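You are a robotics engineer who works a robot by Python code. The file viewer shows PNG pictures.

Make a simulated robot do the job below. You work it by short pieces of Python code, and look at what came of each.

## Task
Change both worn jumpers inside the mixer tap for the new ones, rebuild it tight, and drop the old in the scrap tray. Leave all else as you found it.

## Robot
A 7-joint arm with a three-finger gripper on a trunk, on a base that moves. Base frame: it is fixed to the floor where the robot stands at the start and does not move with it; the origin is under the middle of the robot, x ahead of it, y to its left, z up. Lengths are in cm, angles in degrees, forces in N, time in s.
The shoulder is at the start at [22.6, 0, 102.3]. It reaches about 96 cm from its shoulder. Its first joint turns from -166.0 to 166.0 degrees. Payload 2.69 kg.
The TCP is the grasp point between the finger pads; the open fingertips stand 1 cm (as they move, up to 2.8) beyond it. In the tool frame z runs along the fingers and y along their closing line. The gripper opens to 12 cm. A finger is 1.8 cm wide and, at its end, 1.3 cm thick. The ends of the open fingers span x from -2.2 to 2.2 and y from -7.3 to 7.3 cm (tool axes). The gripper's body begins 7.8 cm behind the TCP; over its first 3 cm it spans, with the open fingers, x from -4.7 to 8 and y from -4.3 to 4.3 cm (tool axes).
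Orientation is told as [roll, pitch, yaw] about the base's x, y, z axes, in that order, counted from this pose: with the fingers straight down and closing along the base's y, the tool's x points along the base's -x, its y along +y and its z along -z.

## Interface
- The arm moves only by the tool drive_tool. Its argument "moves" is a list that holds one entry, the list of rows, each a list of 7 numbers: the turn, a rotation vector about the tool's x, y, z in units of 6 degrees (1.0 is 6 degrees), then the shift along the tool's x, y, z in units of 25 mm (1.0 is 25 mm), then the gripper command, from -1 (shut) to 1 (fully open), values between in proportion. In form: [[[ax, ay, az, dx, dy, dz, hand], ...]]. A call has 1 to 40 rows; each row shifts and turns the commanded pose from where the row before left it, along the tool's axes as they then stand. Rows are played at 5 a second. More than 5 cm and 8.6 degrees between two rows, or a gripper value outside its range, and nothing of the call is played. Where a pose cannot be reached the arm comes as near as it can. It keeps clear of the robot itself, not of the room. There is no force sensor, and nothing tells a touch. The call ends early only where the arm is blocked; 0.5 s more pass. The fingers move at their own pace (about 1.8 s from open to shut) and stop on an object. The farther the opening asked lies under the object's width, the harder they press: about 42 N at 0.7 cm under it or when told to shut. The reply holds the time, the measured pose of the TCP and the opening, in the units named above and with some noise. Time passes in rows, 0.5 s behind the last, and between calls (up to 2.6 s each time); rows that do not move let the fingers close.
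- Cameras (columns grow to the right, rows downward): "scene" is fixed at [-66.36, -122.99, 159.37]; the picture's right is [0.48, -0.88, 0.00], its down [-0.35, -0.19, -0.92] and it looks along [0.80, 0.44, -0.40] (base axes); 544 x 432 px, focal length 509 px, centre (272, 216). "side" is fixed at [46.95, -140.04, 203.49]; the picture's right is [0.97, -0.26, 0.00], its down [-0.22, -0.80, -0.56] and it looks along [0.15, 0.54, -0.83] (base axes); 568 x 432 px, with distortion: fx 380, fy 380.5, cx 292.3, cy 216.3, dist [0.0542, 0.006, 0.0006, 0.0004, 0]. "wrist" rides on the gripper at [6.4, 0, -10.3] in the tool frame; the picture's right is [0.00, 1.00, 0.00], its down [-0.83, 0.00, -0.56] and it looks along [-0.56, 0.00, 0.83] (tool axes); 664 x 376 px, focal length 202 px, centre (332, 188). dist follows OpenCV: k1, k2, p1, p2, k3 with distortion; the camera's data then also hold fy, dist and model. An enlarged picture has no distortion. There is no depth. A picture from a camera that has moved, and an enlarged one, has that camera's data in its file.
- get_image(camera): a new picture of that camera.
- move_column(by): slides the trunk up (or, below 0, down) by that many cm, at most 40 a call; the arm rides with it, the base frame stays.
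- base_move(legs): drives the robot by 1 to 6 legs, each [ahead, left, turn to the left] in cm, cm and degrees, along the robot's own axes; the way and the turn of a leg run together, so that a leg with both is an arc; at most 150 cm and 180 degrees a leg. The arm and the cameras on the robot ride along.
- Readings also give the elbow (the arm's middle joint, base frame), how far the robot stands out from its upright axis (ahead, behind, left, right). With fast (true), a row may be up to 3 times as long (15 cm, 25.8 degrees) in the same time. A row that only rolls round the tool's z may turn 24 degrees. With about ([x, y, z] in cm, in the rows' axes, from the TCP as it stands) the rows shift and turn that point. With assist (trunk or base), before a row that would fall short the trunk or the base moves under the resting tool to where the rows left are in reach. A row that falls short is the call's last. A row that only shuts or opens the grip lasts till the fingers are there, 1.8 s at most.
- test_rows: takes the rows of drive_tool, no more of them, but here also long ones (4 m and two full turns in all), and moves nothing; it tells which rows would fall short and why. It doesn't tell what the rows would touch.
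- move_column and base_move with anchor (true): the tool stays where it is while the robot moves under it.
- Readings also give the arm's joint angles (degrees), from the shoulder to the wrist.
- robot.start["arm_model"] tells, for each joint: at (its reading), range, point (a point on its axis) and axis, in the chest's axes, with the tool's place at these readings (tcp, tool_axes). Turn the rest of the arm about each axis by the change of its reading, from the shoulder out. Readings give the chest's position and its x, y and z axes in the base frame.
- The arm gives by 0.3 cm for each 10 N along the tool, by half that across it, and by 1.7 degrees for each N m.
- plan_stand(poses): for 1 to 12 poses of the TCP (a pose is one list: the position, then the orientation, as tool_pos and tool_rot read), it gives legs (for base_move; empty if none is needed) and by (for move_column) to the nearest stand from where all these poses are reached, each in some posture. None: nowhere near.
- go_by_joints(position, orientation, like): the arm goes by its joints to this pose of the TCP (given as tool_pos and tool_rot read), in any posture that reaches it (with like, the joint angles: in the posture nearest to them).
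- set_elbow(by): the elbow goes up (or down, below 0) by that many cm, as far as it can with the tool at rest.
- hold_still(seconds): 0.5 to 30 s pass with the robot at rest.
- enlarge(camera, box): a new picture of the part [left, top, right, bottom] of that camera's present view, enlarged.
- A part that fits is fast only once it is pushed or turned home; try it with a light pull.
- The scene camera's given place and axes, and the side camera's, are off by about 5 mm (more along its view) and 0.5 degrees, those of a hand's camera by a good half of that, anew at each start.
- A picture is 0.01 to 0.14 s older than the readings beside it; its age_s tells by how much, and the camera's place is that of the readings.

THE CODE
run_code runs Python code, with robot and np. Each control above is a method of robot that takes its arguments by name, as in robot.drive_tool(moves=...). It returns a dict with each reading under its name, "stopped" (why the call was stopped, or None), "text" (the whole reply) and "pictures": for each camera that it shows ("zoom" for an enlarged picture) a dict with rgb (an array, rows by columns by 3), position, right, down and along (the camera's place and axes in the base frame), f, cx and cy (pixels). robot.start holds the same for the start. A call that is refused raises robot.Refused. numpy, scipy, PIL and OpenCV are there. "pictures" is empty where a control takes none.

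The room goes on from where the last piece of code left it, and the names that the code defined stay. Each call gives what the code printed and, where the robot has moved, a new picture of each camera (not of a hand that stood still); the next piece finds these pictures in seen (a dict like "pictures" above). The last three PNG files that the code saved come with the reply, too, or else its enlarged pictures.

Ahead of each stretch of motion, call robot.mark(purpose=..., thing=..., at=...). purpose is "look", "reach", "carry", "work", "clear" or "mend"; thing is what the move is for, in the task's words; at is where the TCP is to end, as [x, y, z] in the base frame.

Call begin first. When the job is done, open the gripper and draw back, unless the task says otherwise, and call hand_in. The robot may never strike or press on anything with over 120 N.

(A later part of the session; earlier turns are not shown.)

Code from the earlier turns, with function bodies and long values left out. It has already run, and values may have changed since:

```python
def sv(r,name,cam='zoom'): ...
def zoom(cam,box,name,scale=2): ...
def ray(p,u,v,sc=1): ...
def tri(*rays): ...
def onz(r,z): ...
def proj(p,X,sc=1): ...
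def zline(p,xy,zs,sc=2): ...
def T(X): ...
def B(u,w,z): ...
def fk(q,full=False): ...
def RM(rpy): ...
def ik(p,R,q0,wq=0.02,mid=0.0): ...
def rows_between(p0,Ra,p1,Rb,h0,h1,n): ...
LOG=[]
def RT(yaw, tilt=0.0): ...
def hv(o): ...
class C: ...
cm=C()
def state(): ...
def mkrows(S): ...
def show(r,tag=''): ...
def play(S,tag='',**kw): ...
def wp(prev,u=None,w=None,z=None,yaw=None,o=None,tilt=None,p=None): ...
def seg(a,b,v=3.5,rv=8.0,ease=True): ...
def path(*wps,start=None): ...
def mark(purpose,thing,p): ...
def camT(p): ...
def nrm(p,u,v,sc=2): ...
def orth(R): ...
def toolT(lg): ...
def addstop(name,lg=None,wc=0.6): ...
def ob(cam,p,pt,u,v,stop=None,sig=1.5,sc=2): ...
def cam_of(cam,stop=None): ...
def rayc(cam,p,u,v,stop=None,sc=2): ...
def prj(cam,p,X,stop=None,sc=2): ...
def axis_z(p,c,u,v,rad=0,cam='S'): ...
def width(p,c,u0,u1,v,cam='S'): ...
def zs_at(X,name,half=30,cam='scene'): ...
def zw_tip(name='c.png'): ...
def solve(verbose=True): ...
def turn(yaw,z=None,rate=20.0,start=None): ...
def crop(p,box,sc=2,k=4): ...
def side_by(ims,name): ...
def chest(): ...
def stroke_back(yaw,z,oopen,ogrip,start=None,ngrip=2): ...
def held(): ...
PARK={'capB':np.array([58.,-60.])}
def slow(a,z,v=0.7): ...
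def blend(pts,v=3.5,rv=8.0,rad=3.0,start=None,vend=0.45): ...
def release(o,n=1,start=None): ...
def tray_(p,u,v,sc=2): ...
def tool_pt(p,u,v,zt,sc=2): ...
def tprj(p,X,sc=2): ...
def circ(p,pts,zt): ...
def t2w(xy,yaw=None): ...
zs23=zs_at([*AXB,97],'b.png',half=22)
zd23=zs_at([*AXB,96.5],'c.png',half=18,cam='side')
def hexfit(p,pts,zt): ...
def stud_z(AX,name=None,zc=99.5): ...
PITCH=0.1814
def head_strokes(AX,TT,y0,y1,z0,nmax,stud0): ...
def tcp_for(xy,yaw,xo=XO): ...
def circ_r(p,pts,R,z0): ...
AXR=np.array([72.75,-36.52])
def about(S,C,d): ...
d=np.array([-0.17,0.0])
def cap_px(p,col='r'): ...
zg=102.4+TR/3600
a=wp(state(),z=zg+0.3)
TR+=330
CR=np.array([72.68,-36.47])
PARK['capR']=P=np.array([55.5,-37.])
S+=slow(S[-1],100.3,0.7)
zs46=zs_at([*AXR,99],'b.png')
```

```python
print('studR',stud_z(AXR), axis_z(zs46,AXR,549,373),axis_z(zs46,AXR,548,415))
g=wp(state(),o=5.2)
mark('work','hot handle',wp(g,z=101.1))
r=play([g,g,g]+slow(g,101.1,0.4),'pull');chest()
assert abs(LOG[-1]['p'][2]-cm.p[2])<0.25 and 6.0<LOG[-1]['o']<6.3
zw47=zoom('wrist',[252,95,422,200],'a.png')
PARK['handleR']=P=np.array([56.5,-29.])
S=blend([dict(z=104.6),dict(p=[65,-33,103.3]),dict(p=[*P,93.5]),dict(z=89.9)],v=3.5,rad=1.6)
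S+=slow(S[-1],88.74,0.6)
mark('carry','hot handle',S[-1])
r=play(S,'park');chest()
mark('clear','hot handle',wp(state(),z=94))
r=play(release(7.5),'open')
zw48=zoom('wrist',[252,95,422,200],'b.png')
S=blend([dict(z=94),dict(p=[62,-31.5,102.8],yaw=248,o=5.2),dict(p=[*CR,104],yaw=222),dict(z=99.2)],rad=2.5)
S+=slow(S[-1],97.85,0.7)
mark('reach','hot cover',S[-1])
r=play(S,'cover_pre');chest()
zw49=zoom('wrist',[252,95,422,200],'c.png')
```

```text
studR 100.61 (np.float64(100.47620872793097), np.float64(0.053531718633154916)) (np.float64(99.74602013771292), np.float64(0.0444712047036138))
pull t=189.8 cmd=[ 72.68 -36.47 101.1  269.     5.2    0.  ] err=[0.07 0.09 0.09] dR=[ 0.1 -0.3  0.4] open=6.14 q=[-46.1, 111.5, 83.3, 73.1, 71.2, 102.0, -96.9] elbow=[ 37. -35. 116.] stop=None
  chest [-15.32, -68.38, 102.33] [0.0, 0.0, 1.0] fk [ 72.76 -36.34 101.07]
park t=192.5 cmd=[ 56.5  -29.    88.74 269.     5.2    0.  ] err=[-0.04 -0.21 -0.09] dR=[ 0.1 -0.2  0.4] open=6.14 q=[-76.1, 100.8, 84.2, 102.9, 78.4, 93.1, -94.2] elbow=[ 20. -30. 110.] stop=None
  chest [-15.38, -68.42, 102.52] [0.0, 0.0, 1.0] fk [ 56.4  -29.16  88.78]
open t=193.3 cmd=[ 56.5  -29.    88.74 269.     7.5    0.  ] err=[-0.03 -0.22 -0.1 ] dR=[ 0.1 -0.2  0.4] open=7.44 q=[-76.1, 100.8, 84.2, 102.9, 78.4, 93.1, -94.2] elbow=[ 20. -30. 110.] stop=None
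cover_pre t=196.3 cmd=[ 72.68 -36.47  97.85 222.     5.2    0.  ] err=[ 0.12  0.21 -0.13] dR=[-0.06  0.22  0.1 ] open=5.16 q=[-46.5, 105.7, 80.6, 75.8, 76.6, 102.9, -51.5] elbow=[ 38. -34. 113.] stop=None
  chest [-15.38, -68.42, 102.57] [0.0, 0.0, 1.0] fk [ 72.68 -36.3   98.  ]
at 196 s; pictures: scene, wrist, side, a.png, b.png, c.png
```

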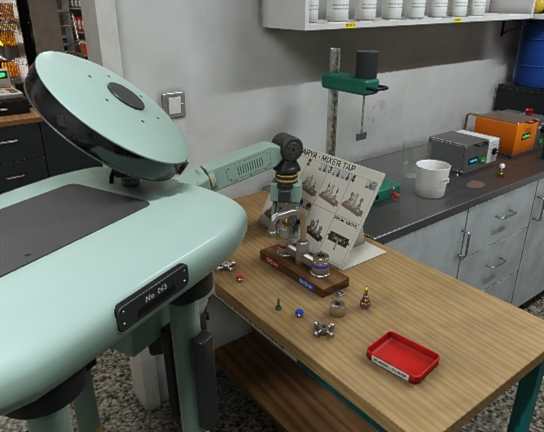

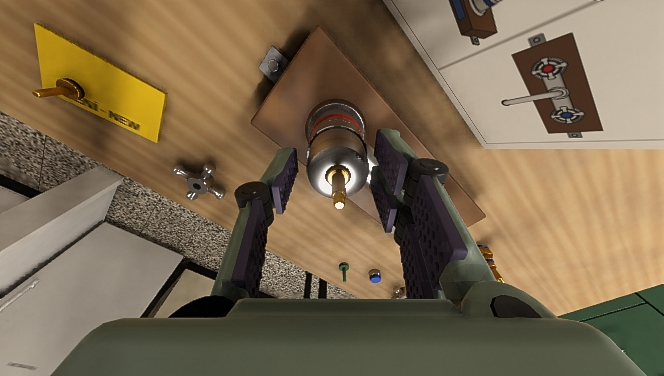

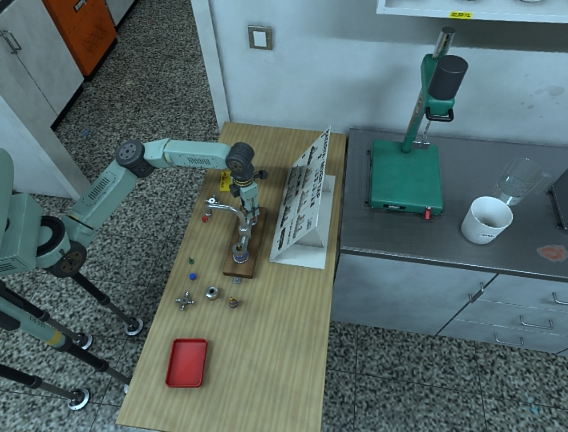

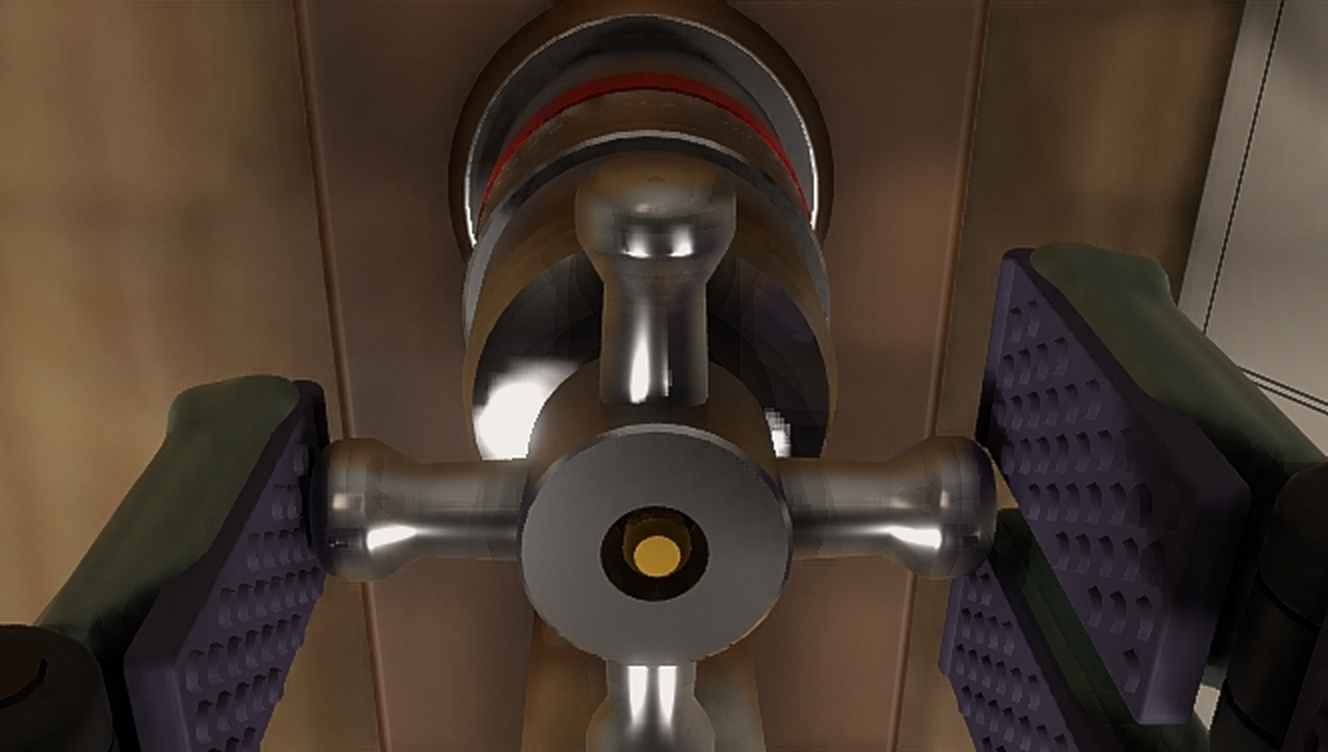

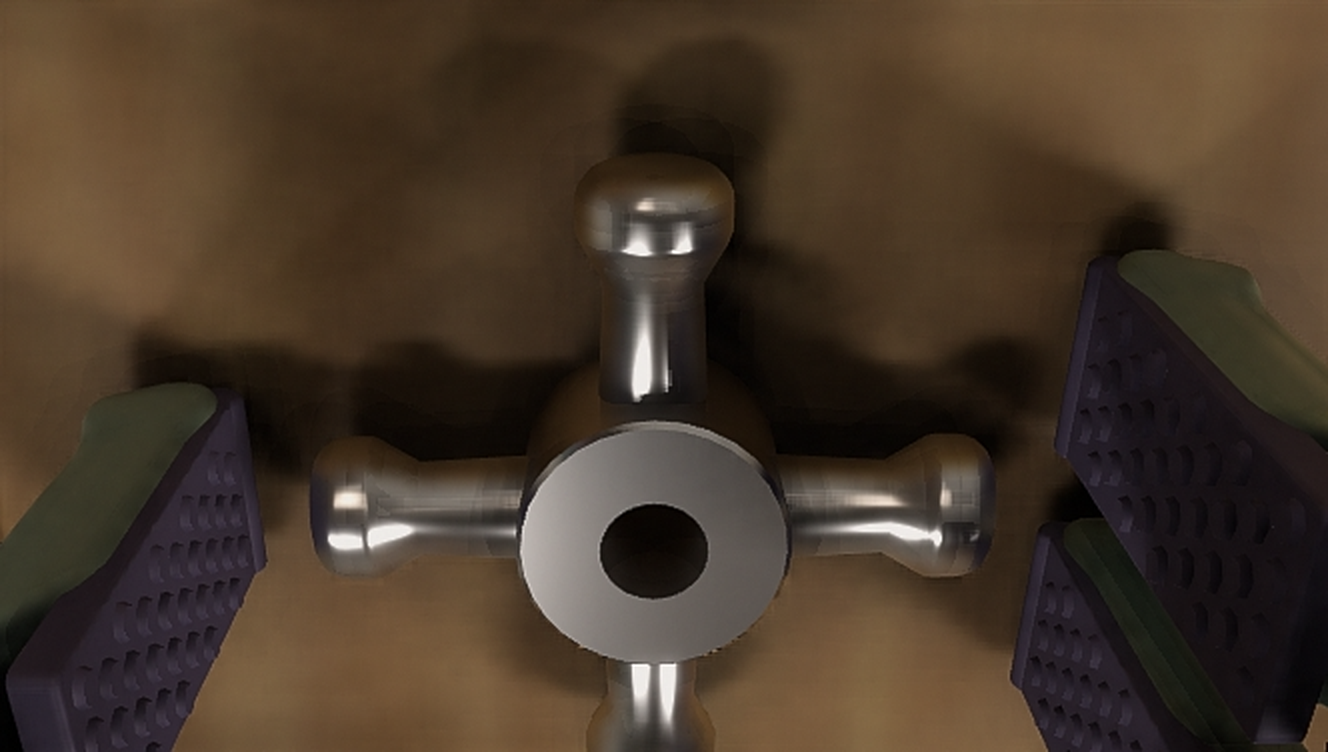

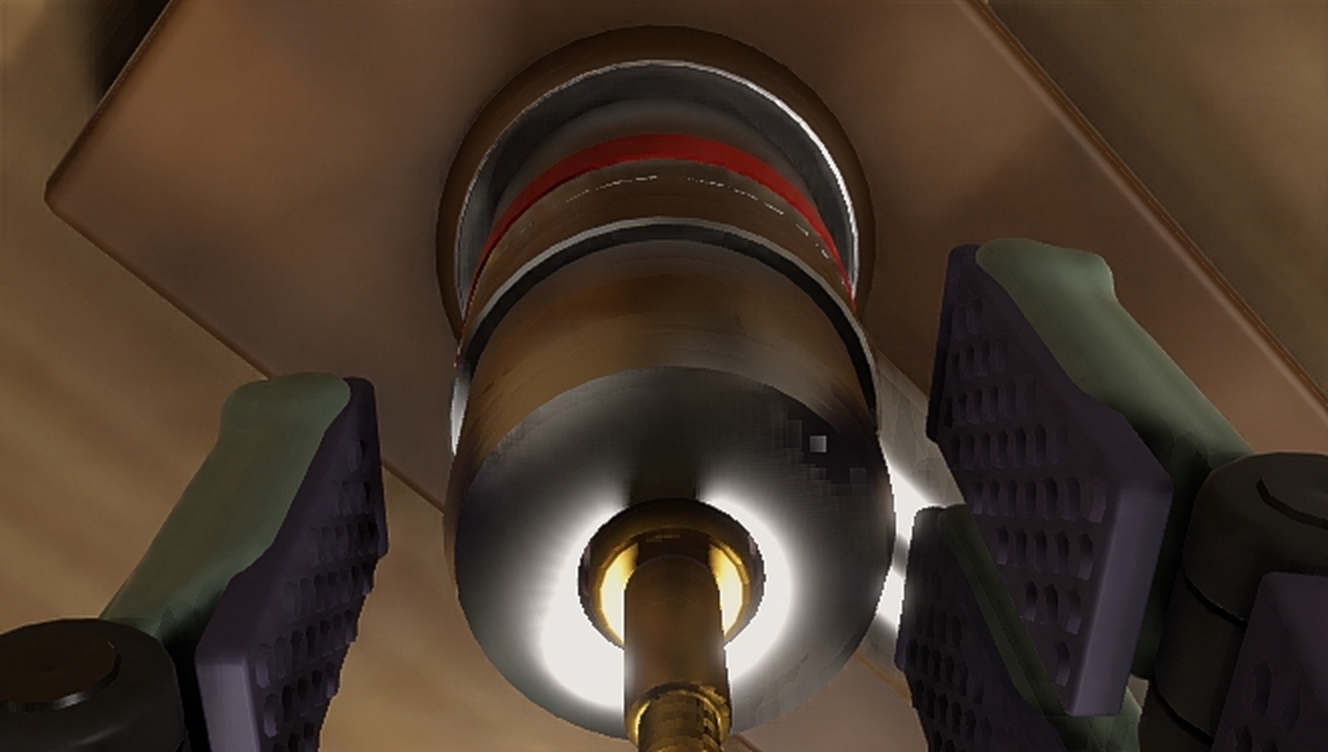

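```python
g=wp(state(),p=state()[:2]+t2w([0,0.12]),o=2.9)
mark('work','hot cover',wp(g,z=98.4))
r=play([g,g,g]+slow(g,98.45,0.3),'pull');chest()
assert abs(LOG[-1]['p'][2]-cm.p[2])<0.25 and 3.7<LOG[-1]['o']<4.0
PARK['coverR']=P=np.array([62.2,-35.3])
S=blend([dict(z=105.4),dict(p=[66.5,-35.8,104.3]),dict(p=[*P,96]),dict(z=90.6)],v=3.3,rad=1.4)
S+=slow(S[-1],89.38,0.62)
mark('carry','hot cover',S[-1])
r=play(S,'park');chest()
zs50=zs_at([*AXR,97],'a.png',half=22);zd50=zs_at([*AXR,96.5],'b.png',half=18,cam='side')
```

```text
pull t=197.9 cmd=[ 72.76 -36.56  98.45 222.     2.9    0.  ] err=[ 0.01  0.01 -0.06] dR=[-0.06  0.22  0.1 ] open=3.92 q=[-46.2, 106.1, 80.4, 75.4, 76.3, 103.2, -51.5] elbow=[ 38. -34. 113.] stop=None
  chest [-15.38, -68.42, 102.57] [0.0, 0.0, 1.0] fk [ 72.77 -36.49  98.49]
park t=200.5 cmd=[ 62.2  -35.3   89.38 222.     2.9    0.  ] err=[ 0.01 -0.05  0.21] dR=[0.01 0.14 0.1 ] open=3.92 q=[-65.7, 101.3, 83.8, 101.5, 77.6, 93.8, -56.2] elbow=[ 27. -30. 110.] stop=None
  chest [-15.35, -68.32, 102.49] [0.0001, 0.0, 1.0] fk [ 62.31 -35.19  89.46]
at 201 s; pictures: scene, wrist, side, a.png, b.png
```

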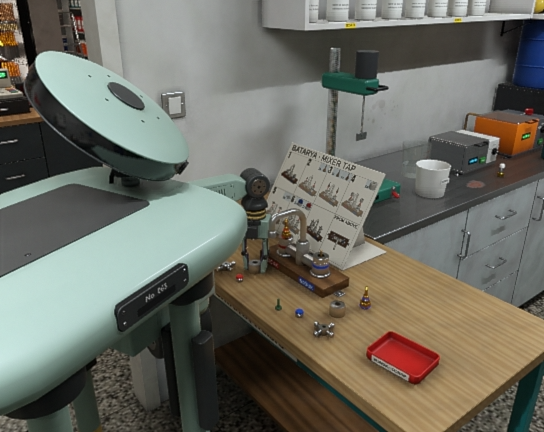

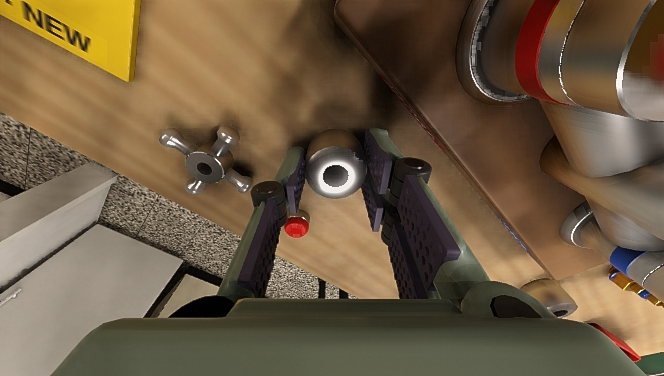

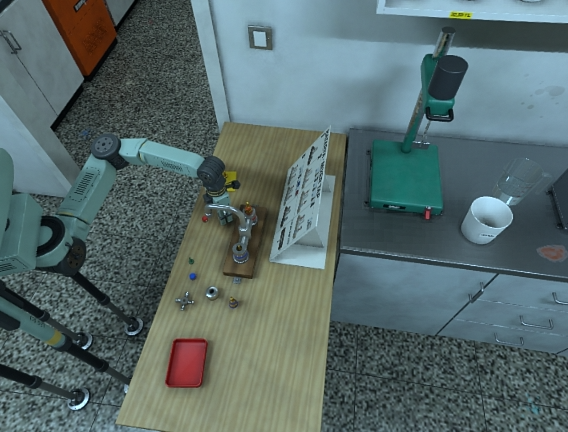

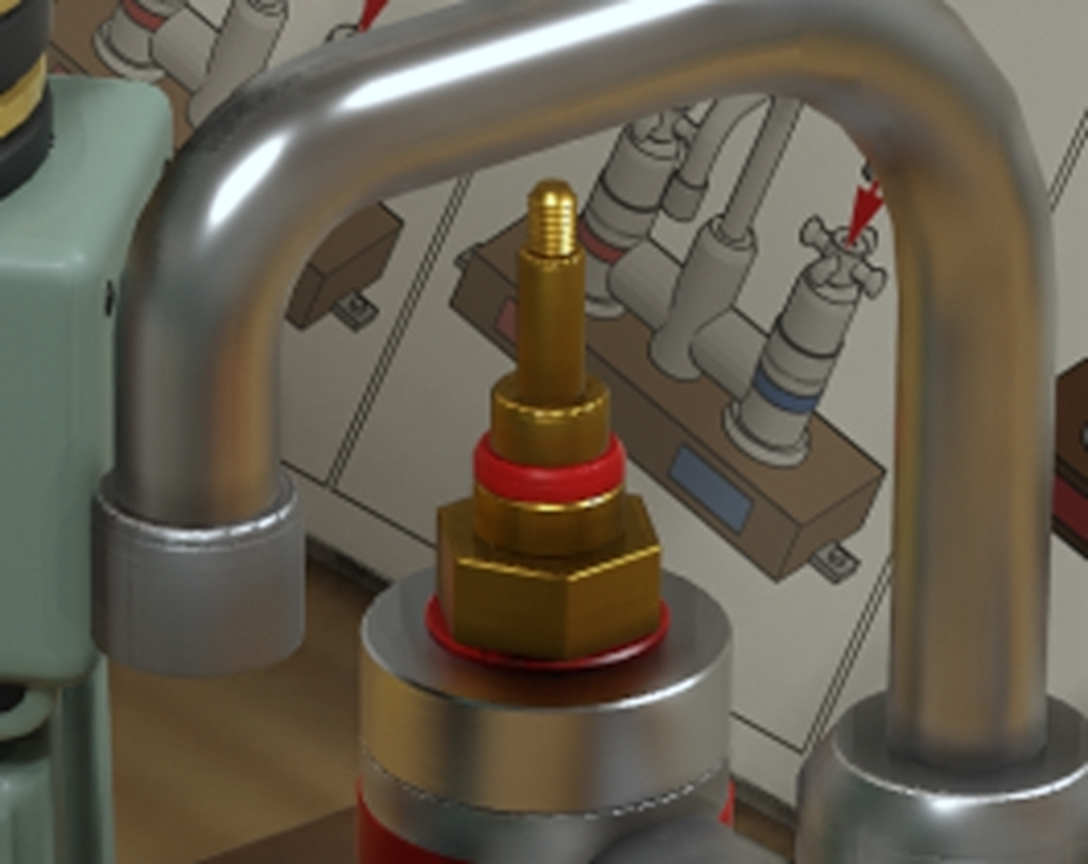

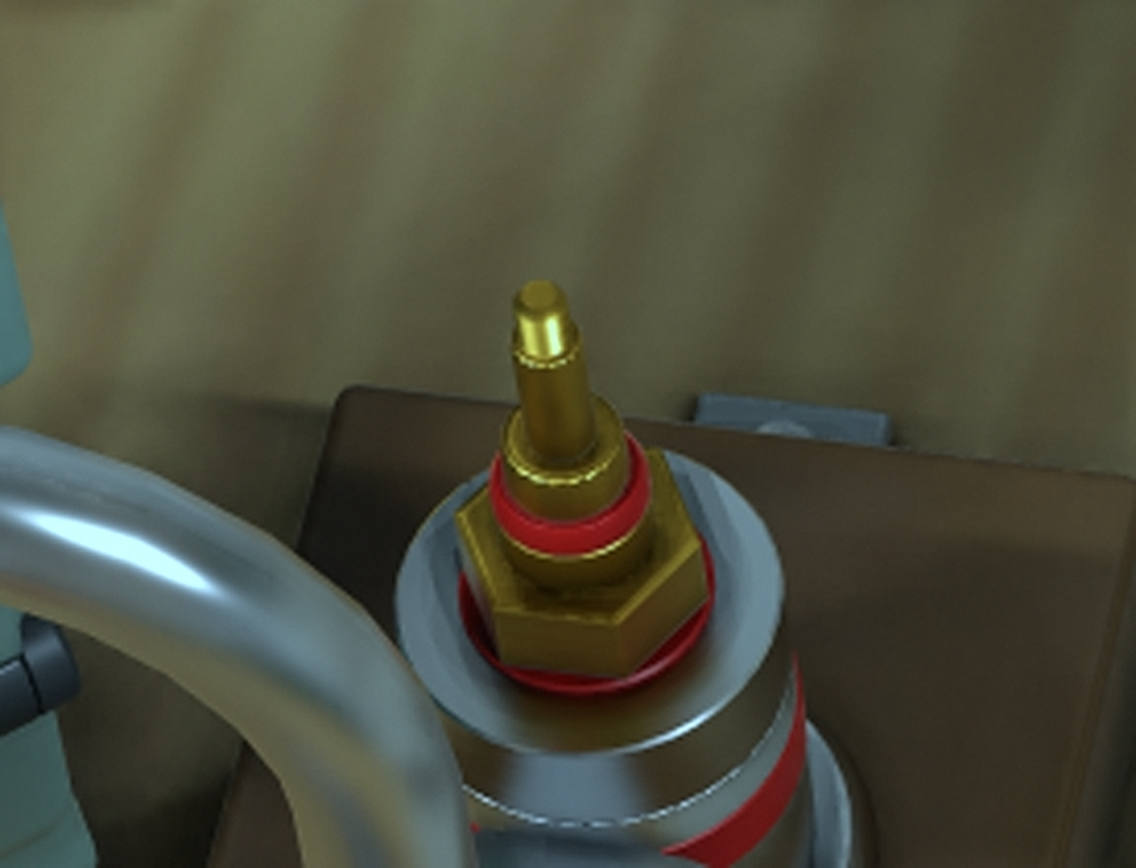

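```python
print(tri(rayc('S',zs50,551,188),rayc('D',zd50,539,296)), tri(rayc('S',zs23,565,190),rayc('D',zd23,514,312)))
AXR=tri(rayc('S',zs50,551,188),rayc('D',zd50,539,296))[0][:2]
STUDR=stud_z(AXR);print(STUDR)
mark('clear','hot cover',wp(state(),z=95))
r=play(release(5.0),'open')
CR=np.array([72.71,-36.52])
S=blend([dict(z=96),dict(p=[64.5,-35.3,103],yaw=203,o=3.6),dict(p=[*CR,104],yaw=180),dict(z=98.8)],rad=2.5)
S+=slow(S[-1],97.47,0.7)
mark('reach','hot headgear',S[-1])
r=play(S,'head_pre');chest()
zw51=zoom('wrist',[272,110,412,200],'c.png')
```

```text
(array([ 72.81, -36.54, 100.5 ]), [0.0, 0.0]) (array([ 72.75, -51.47, 100.49]), [0.0, 0.0])
100.6
open t=201.3 cmd=[ 62.2  -35.3   89.38 222.     5.     0.  ] err=[ 0.01 -0.05  0.25] dR=[-0.07  0.07  0.1 ] open=4.97 q=[-65.7, 101.3, 83.8, 101.5, 77.6, 93.8, -56.1] elbow=[ 27. -30. 110.] stop=None
head_pre t=204.0 cmd=[ 72.71 -36.52  97.47 180.     3.6    0.  ] err=[ 0.29  0.15 -0.09] dR=[ 0.  -0.2  0.3] open=3.56 q=[-46.4, 104.9, 80.4, 76.3, 77.5, 102.4, -10.0] elbow=[ 38. -34. 112.] stop=None
  chest [-15.35, -68.32, 102.49] [0.0001, 0.0, 1.0] fk [ 72.95 -36.34  97.35]
at 204 s; pictures: scene, wrist, side, c.png
```

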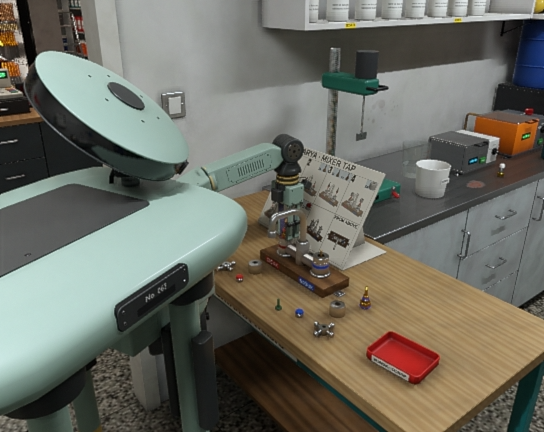

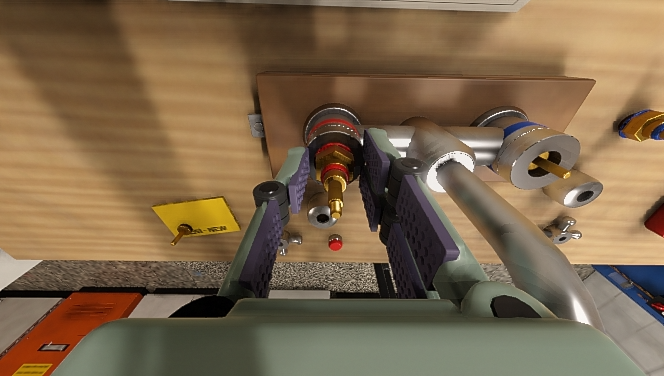

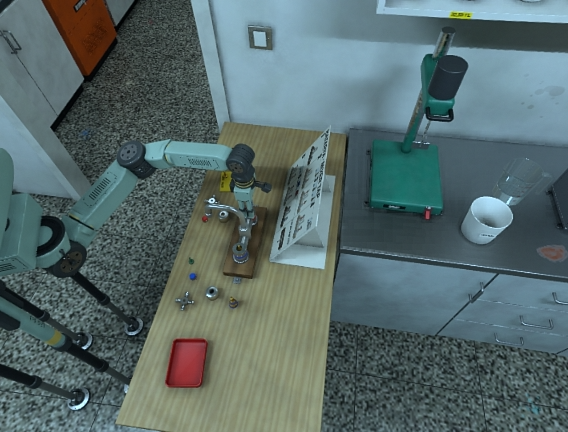

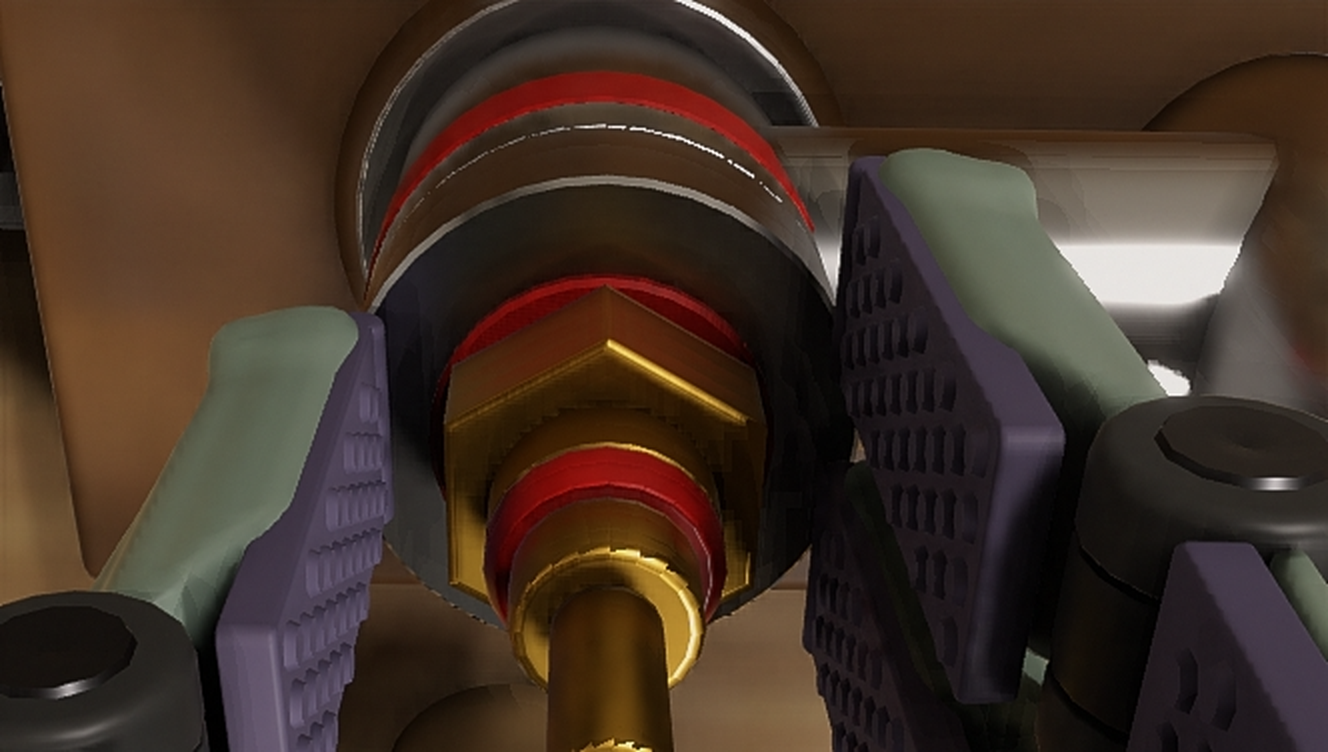

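```python
c,rr,a_=hexfit(zw51,[(609,340),(447,430),(764,432),(451,585),(750,587)],1.27);print(c,rr,a_,t2w(c))
a=wp(state(),p=state()[:2]+0.85*t2w(c));g=wp(a,o=1.0)
mark('work','hot headgear',wp(g,z=98.4))
S=[a,a,g,g,g]+[wp(g,yaw=y) for y in (183,190,202)]
S+=turn(340,z=97.6,start=S[-1],rate=22)
r=play(S,'unscrew');chest();TR=160
zw52=zoom('wrist',[272,110,412,200],'a.png')
CR=np.array([72.66,-36.52])
S=stroke_back(100,97.55,3.5,1.0,ngrip=3)
for x in S[1:]: x[:2]=CR
r=play(S,'regrip');chest()
zw53=zoom('wrist',[272,110,412,200],'b.png');zs53=zs_at([*AXR,103],'c.png',half=44)
```

```text
[-0.25 -0.05] 1.3933402047536956 0.5006849413384975 [-0.25  0.05]
unscrew t=208.4 cmd=[ 72.5  -36.48  97.6  340.     1.     0.  ] err=[0.51 0.04 0.07] dR=[-0.04 -0.41  0.2 ] open=2.48 q=[-47.5, 114.8, 92.2, 76.9, 65.5, 93.0, -167.1] elbow=[ 36. -35. 118.] stop=None
  chest [-15.31, -68.47, 102.62] [0.0009, -0.0003, 1.0] fk [ 72.91 -36.53  97.67]
regrip t=212.9 cmd=[ 72.66 -36.52  97.55 100.     1.     0.  ] err=[ 0.23 -0.02  0.06] dR=[-0.1  -0.02 -0.  ] open=2.48 q=[-46.2, 103.9, 78.5, 76.3, 78.9, 104.2, 69.9] elbow=[ 38. -34. 112.] stop=None
  chest [-15.32, -68.44, 102.34] [-0.0001, 0.0, 1.0] fk [ 72.85 -36.49  97.62]
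at 213 s; pictures: scene, wrist, side, a.png, b.png, c.png
```

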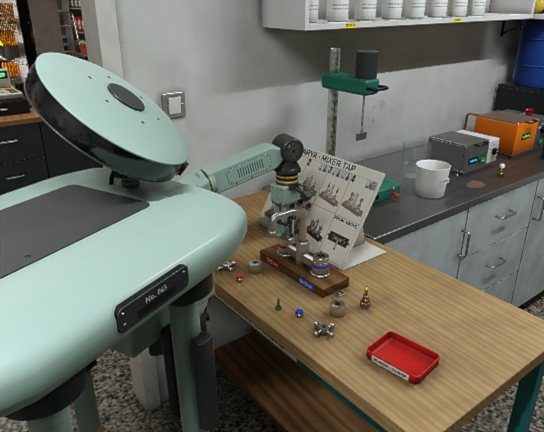

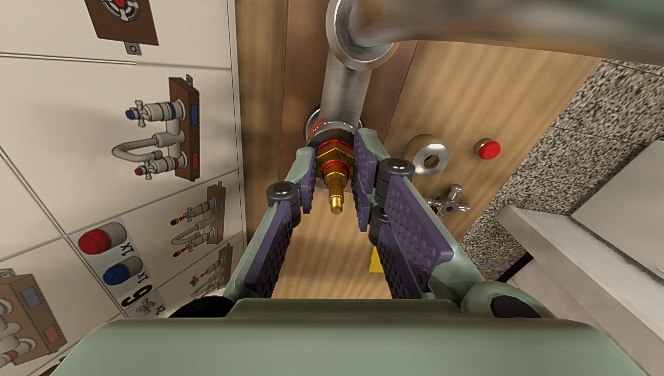

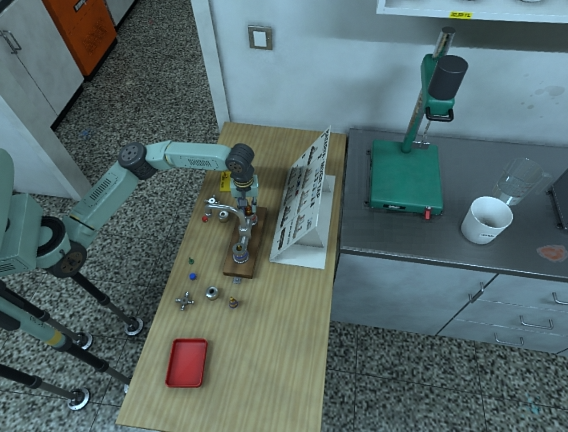

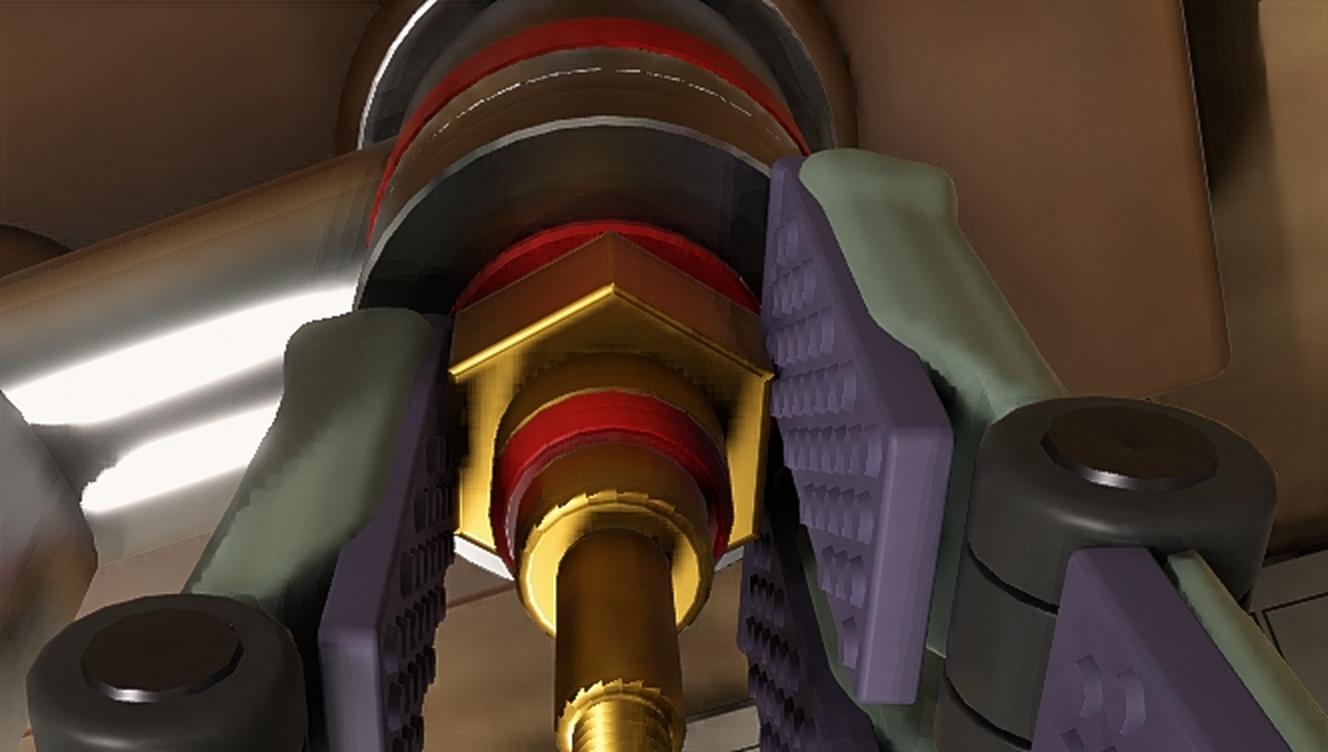

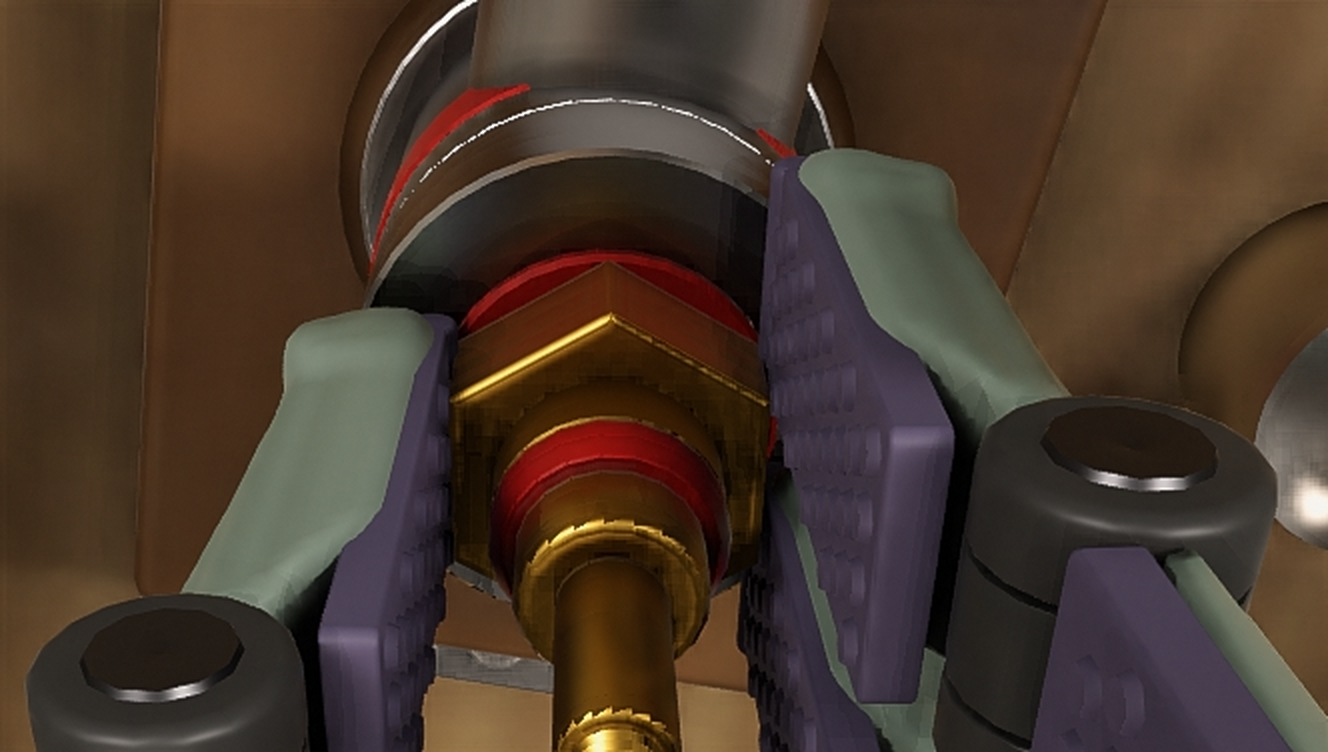

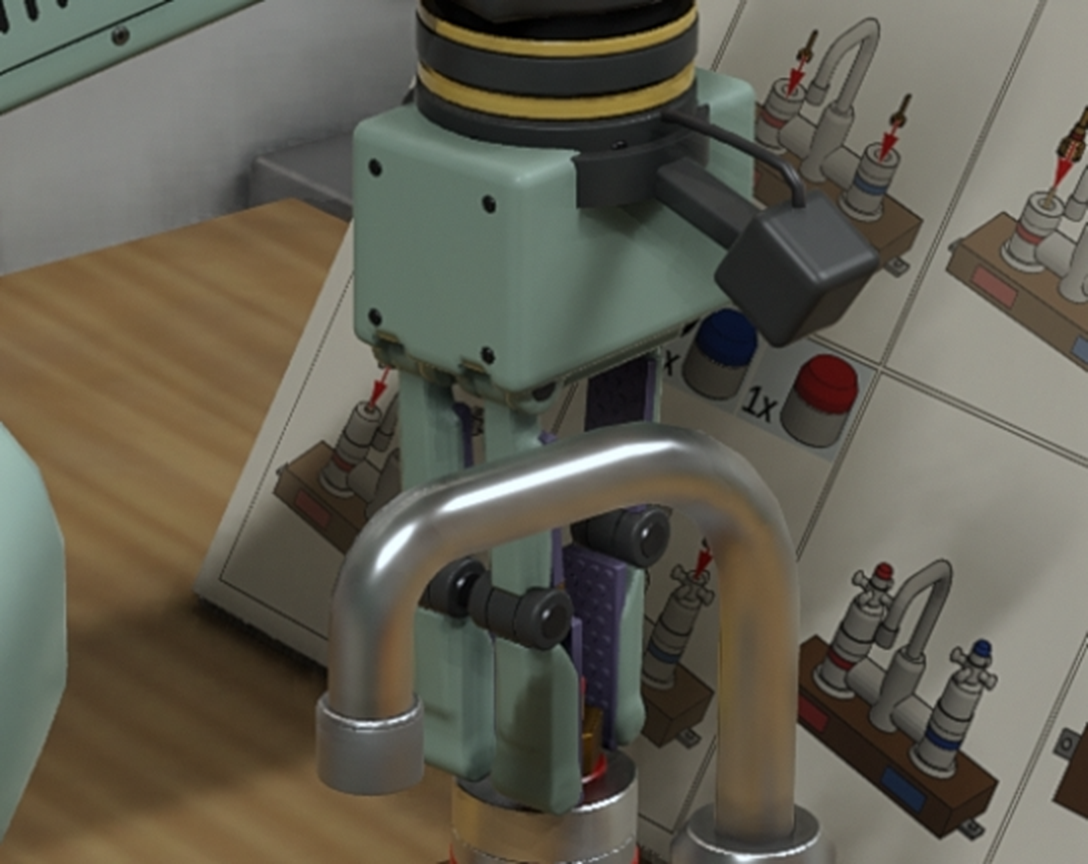

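```python
CR=np.array([72.66,-36.57])
S=turn(340,z=97.72,rate=22)
for x in S: x[:2]=CR
r=play(S,'stroke');chest();TR+=240
for i in range(3):
    zg=97.47+TR/360*PITCH
    S=stroke_back(100,zg,3.5,1.0,ngrip=3)
    pre=0.05 if i<2 else 0.4
    a=wp(S[-1],z=zg+pre*0.6)
    S+=([a] if i==2 else [])+turn(340,z=zg+pre+240/360*PITCH,start=a if i==2 else S[-1],rate=22)
    play(S,'stroke');chest();TR+=240
    if not 2.3<LOG[-1]['o']<2.6: break
print(TR)
zs54=zs_at([*AXR,97],'a.png',half=26);zw54=zoom('wrist',[272,110,412,200],'b.png')
```

```text
stroke t=215.7 cmd=[ 72.66 -36.57  97.72 340.     1.     0.  ] err=[0.05 0.18 0.03] dR=[0.03 0.09 0.4 ] open=2.48 q=[-47.1, 116.2, 94.1, 76.3, 63.6, 92.5, -166.4] elbow=[ 37. -36. 118.] stop=None
  chest [-15.48, -68.44, 102.5] [-0.0001, 0.0003, 1.0] fk [ 72.65 -36.51  97.72]
stroke t=223.2 cmd=[ 72.66 -36.57  97.84 340.     1.     0.  ] err=[ 0.02  0.25 -0.01] dR=[-0.06  0.13  0.3 ] open=2.48 q=[-47.2, 115.1, 92.4, 76.2, 65.1, 93.7, -166.8] elbow=[ 37. -36. 117.] stop=None
  chest [-15.46, -68.45, 102.55] [0.0001, 0.0002, 1.0] fk [ 72.67 -36.48  97.94]
stroke t=230.8 cmd=[ 72.66 -36.57  97.96 340.     1.     0.  ] err=[0.12 0.18 0.08] dR=[0.  0.  0.5] open=2.48 q=[-47.0, 117.2, 94.8, 76.0, 62.6, 92.3, -166.1] elbow=[ 37. -36. 118.] stop=None
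  chest [-15.47, -68.43, 102.45] [0.0, 0.0004, 1.0] fk [ 72.62 -36.47  98.11]
stroke t=238.5 cmd=[ 72.66 -36.57  98.43 340.     1.     0.  ] err=[0.08 0.06 0.15] dR=[-0.34  0.23  0.3 ] open=2.48 q=[-47.0, 116.5, 93.2, 75.5, 63.3, 93.7, -166.3] elbow=[ 37. -36. 118.] stop=None
  chest [-15.39, -68.28, 102.52] [0.0001, 0.0, 1.0] fk [ 72.62 -36.42  98.71]
1120
at 239 s; pictures: scene, wrist, side, a.png, b.png
```

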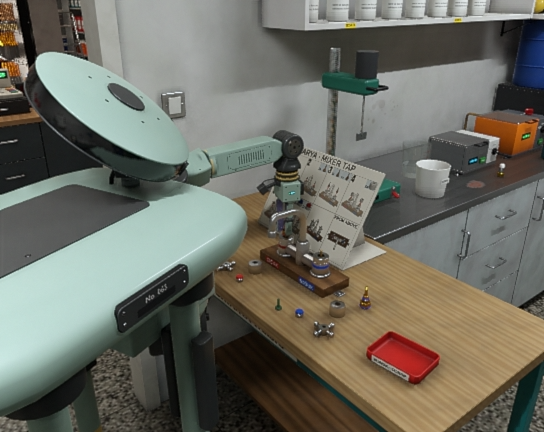

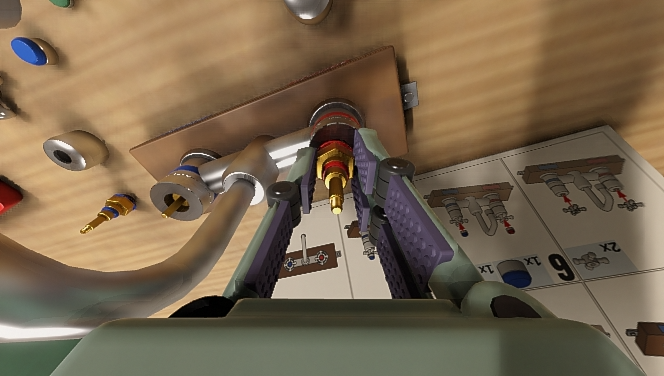

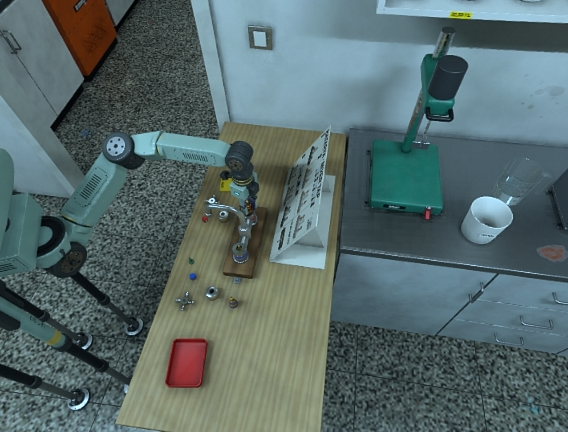

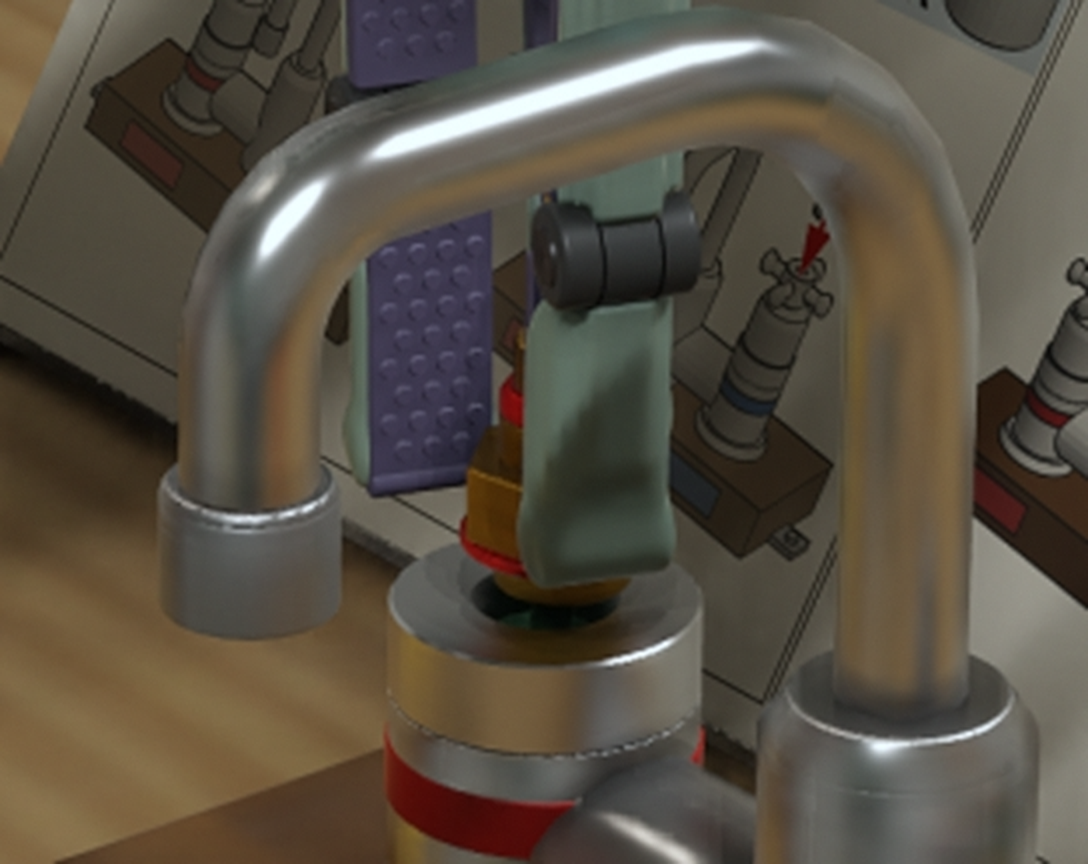

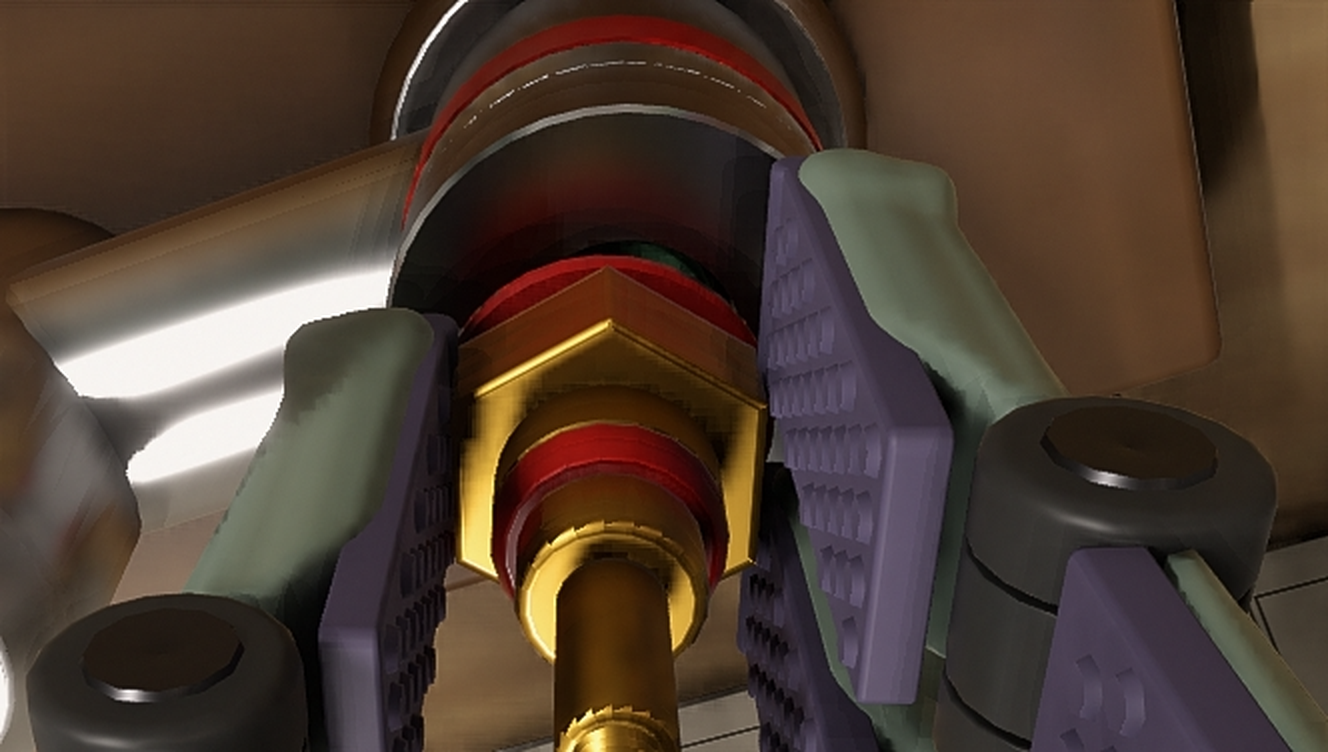

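```python
PARK['headR']=P=np.array([69.5,-22.5])
a=wp(state(),p=state()[:2]+t2w([0.03,0.13]),z=99.2)
S=[a]+blend([dict(z=102.8),dict(p=[71.3,-29,101.8]),dict(p=[*P,95]),dict(z=90.8)],v=3.0,rad=1.5,start=a)
S+=slow(S[-1],89.62,0.42)
mark('carry','hot headgear',S[-1])
r=play(S,'park');chest()
zw55=zoom('wrist',[272,110,412,200],'a.png');zs55=zs_at([*AXR,96],'d.png',half=22);zd55=zs_at([*AXR,95.5],'d.png',half=18,cam='side')
mark('clear','hot headgear',wp(state(),z=97))
r=play(release(3.6),'open')
zw56=zoom('wrist',[272,110,412,200],'b.png')
YR=305
CR=np.array([72.69,-36.52])
Q=tcp_for(CR,YR)
S=blend([dict(z=97.2),dict(p=[71,-29,101],yaw=320,o=1.8),dict(p=[*Q,101],yaw=YR),dict(z=98.6)],rad=2.0,v=3.2)
S+=slow(S[-1],97.25,0.7)
mark('reach','worn jumper (hot)',S[-1])
r=play(S,'jump_pre');chest()
zw57=zoom('wrist',[287,110,387,180],'c.png')
```

```text
park t=241.6 cmd=[ 69.5  -22.5   89.62 340.     1.     0.  ] err=[0.03 0.07 0.23] dR=[-0.03 -0.09  0.1 ] open=2.48 q=[-51.8, 107.5, 99.4, 65.0, 70.2, 89.1, -149.0] elbow=[ 35. -33. 113.] stop=None
  chest [-15.38, -68.27, 102.52] [0.0001, 0.0, 1.0] fk [ 69.49 -22.35  89.94]
open t=242.4 cmd=[ 69.5  -22.5   89.62 340.     3.6    0.  ] err=[0.01 0.07 0.23] dR=[-0.03 -0.09  0.2 ] open=3.59 q=[-51.8, 107.5, 99.4, 65.0, 70.2, 89.1, -149.0] elbow=[ 35. -33. 113.] stop=None
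jump_pre t=245.0 cmd=[ 73.06 -37.05  97.25 305.     1.8    0.  ] err=[0.12 0.17 0.25] dR=[-0.19 -0.25  0.3 ] open=1.8 q=[-46.6, 113.1, 90.3, 76.2, 67.3, 94.9, -133.1] elbow=[ 37. -35. 116.] stop=None
  chest [-15.39, -68.27, 102.53] [0.0, 0.0, 1.0] fk [ 73.1  -36.84  97.65]
at 245 s; pictures: scene, wrist, side, d.png, b.png, c.png
```

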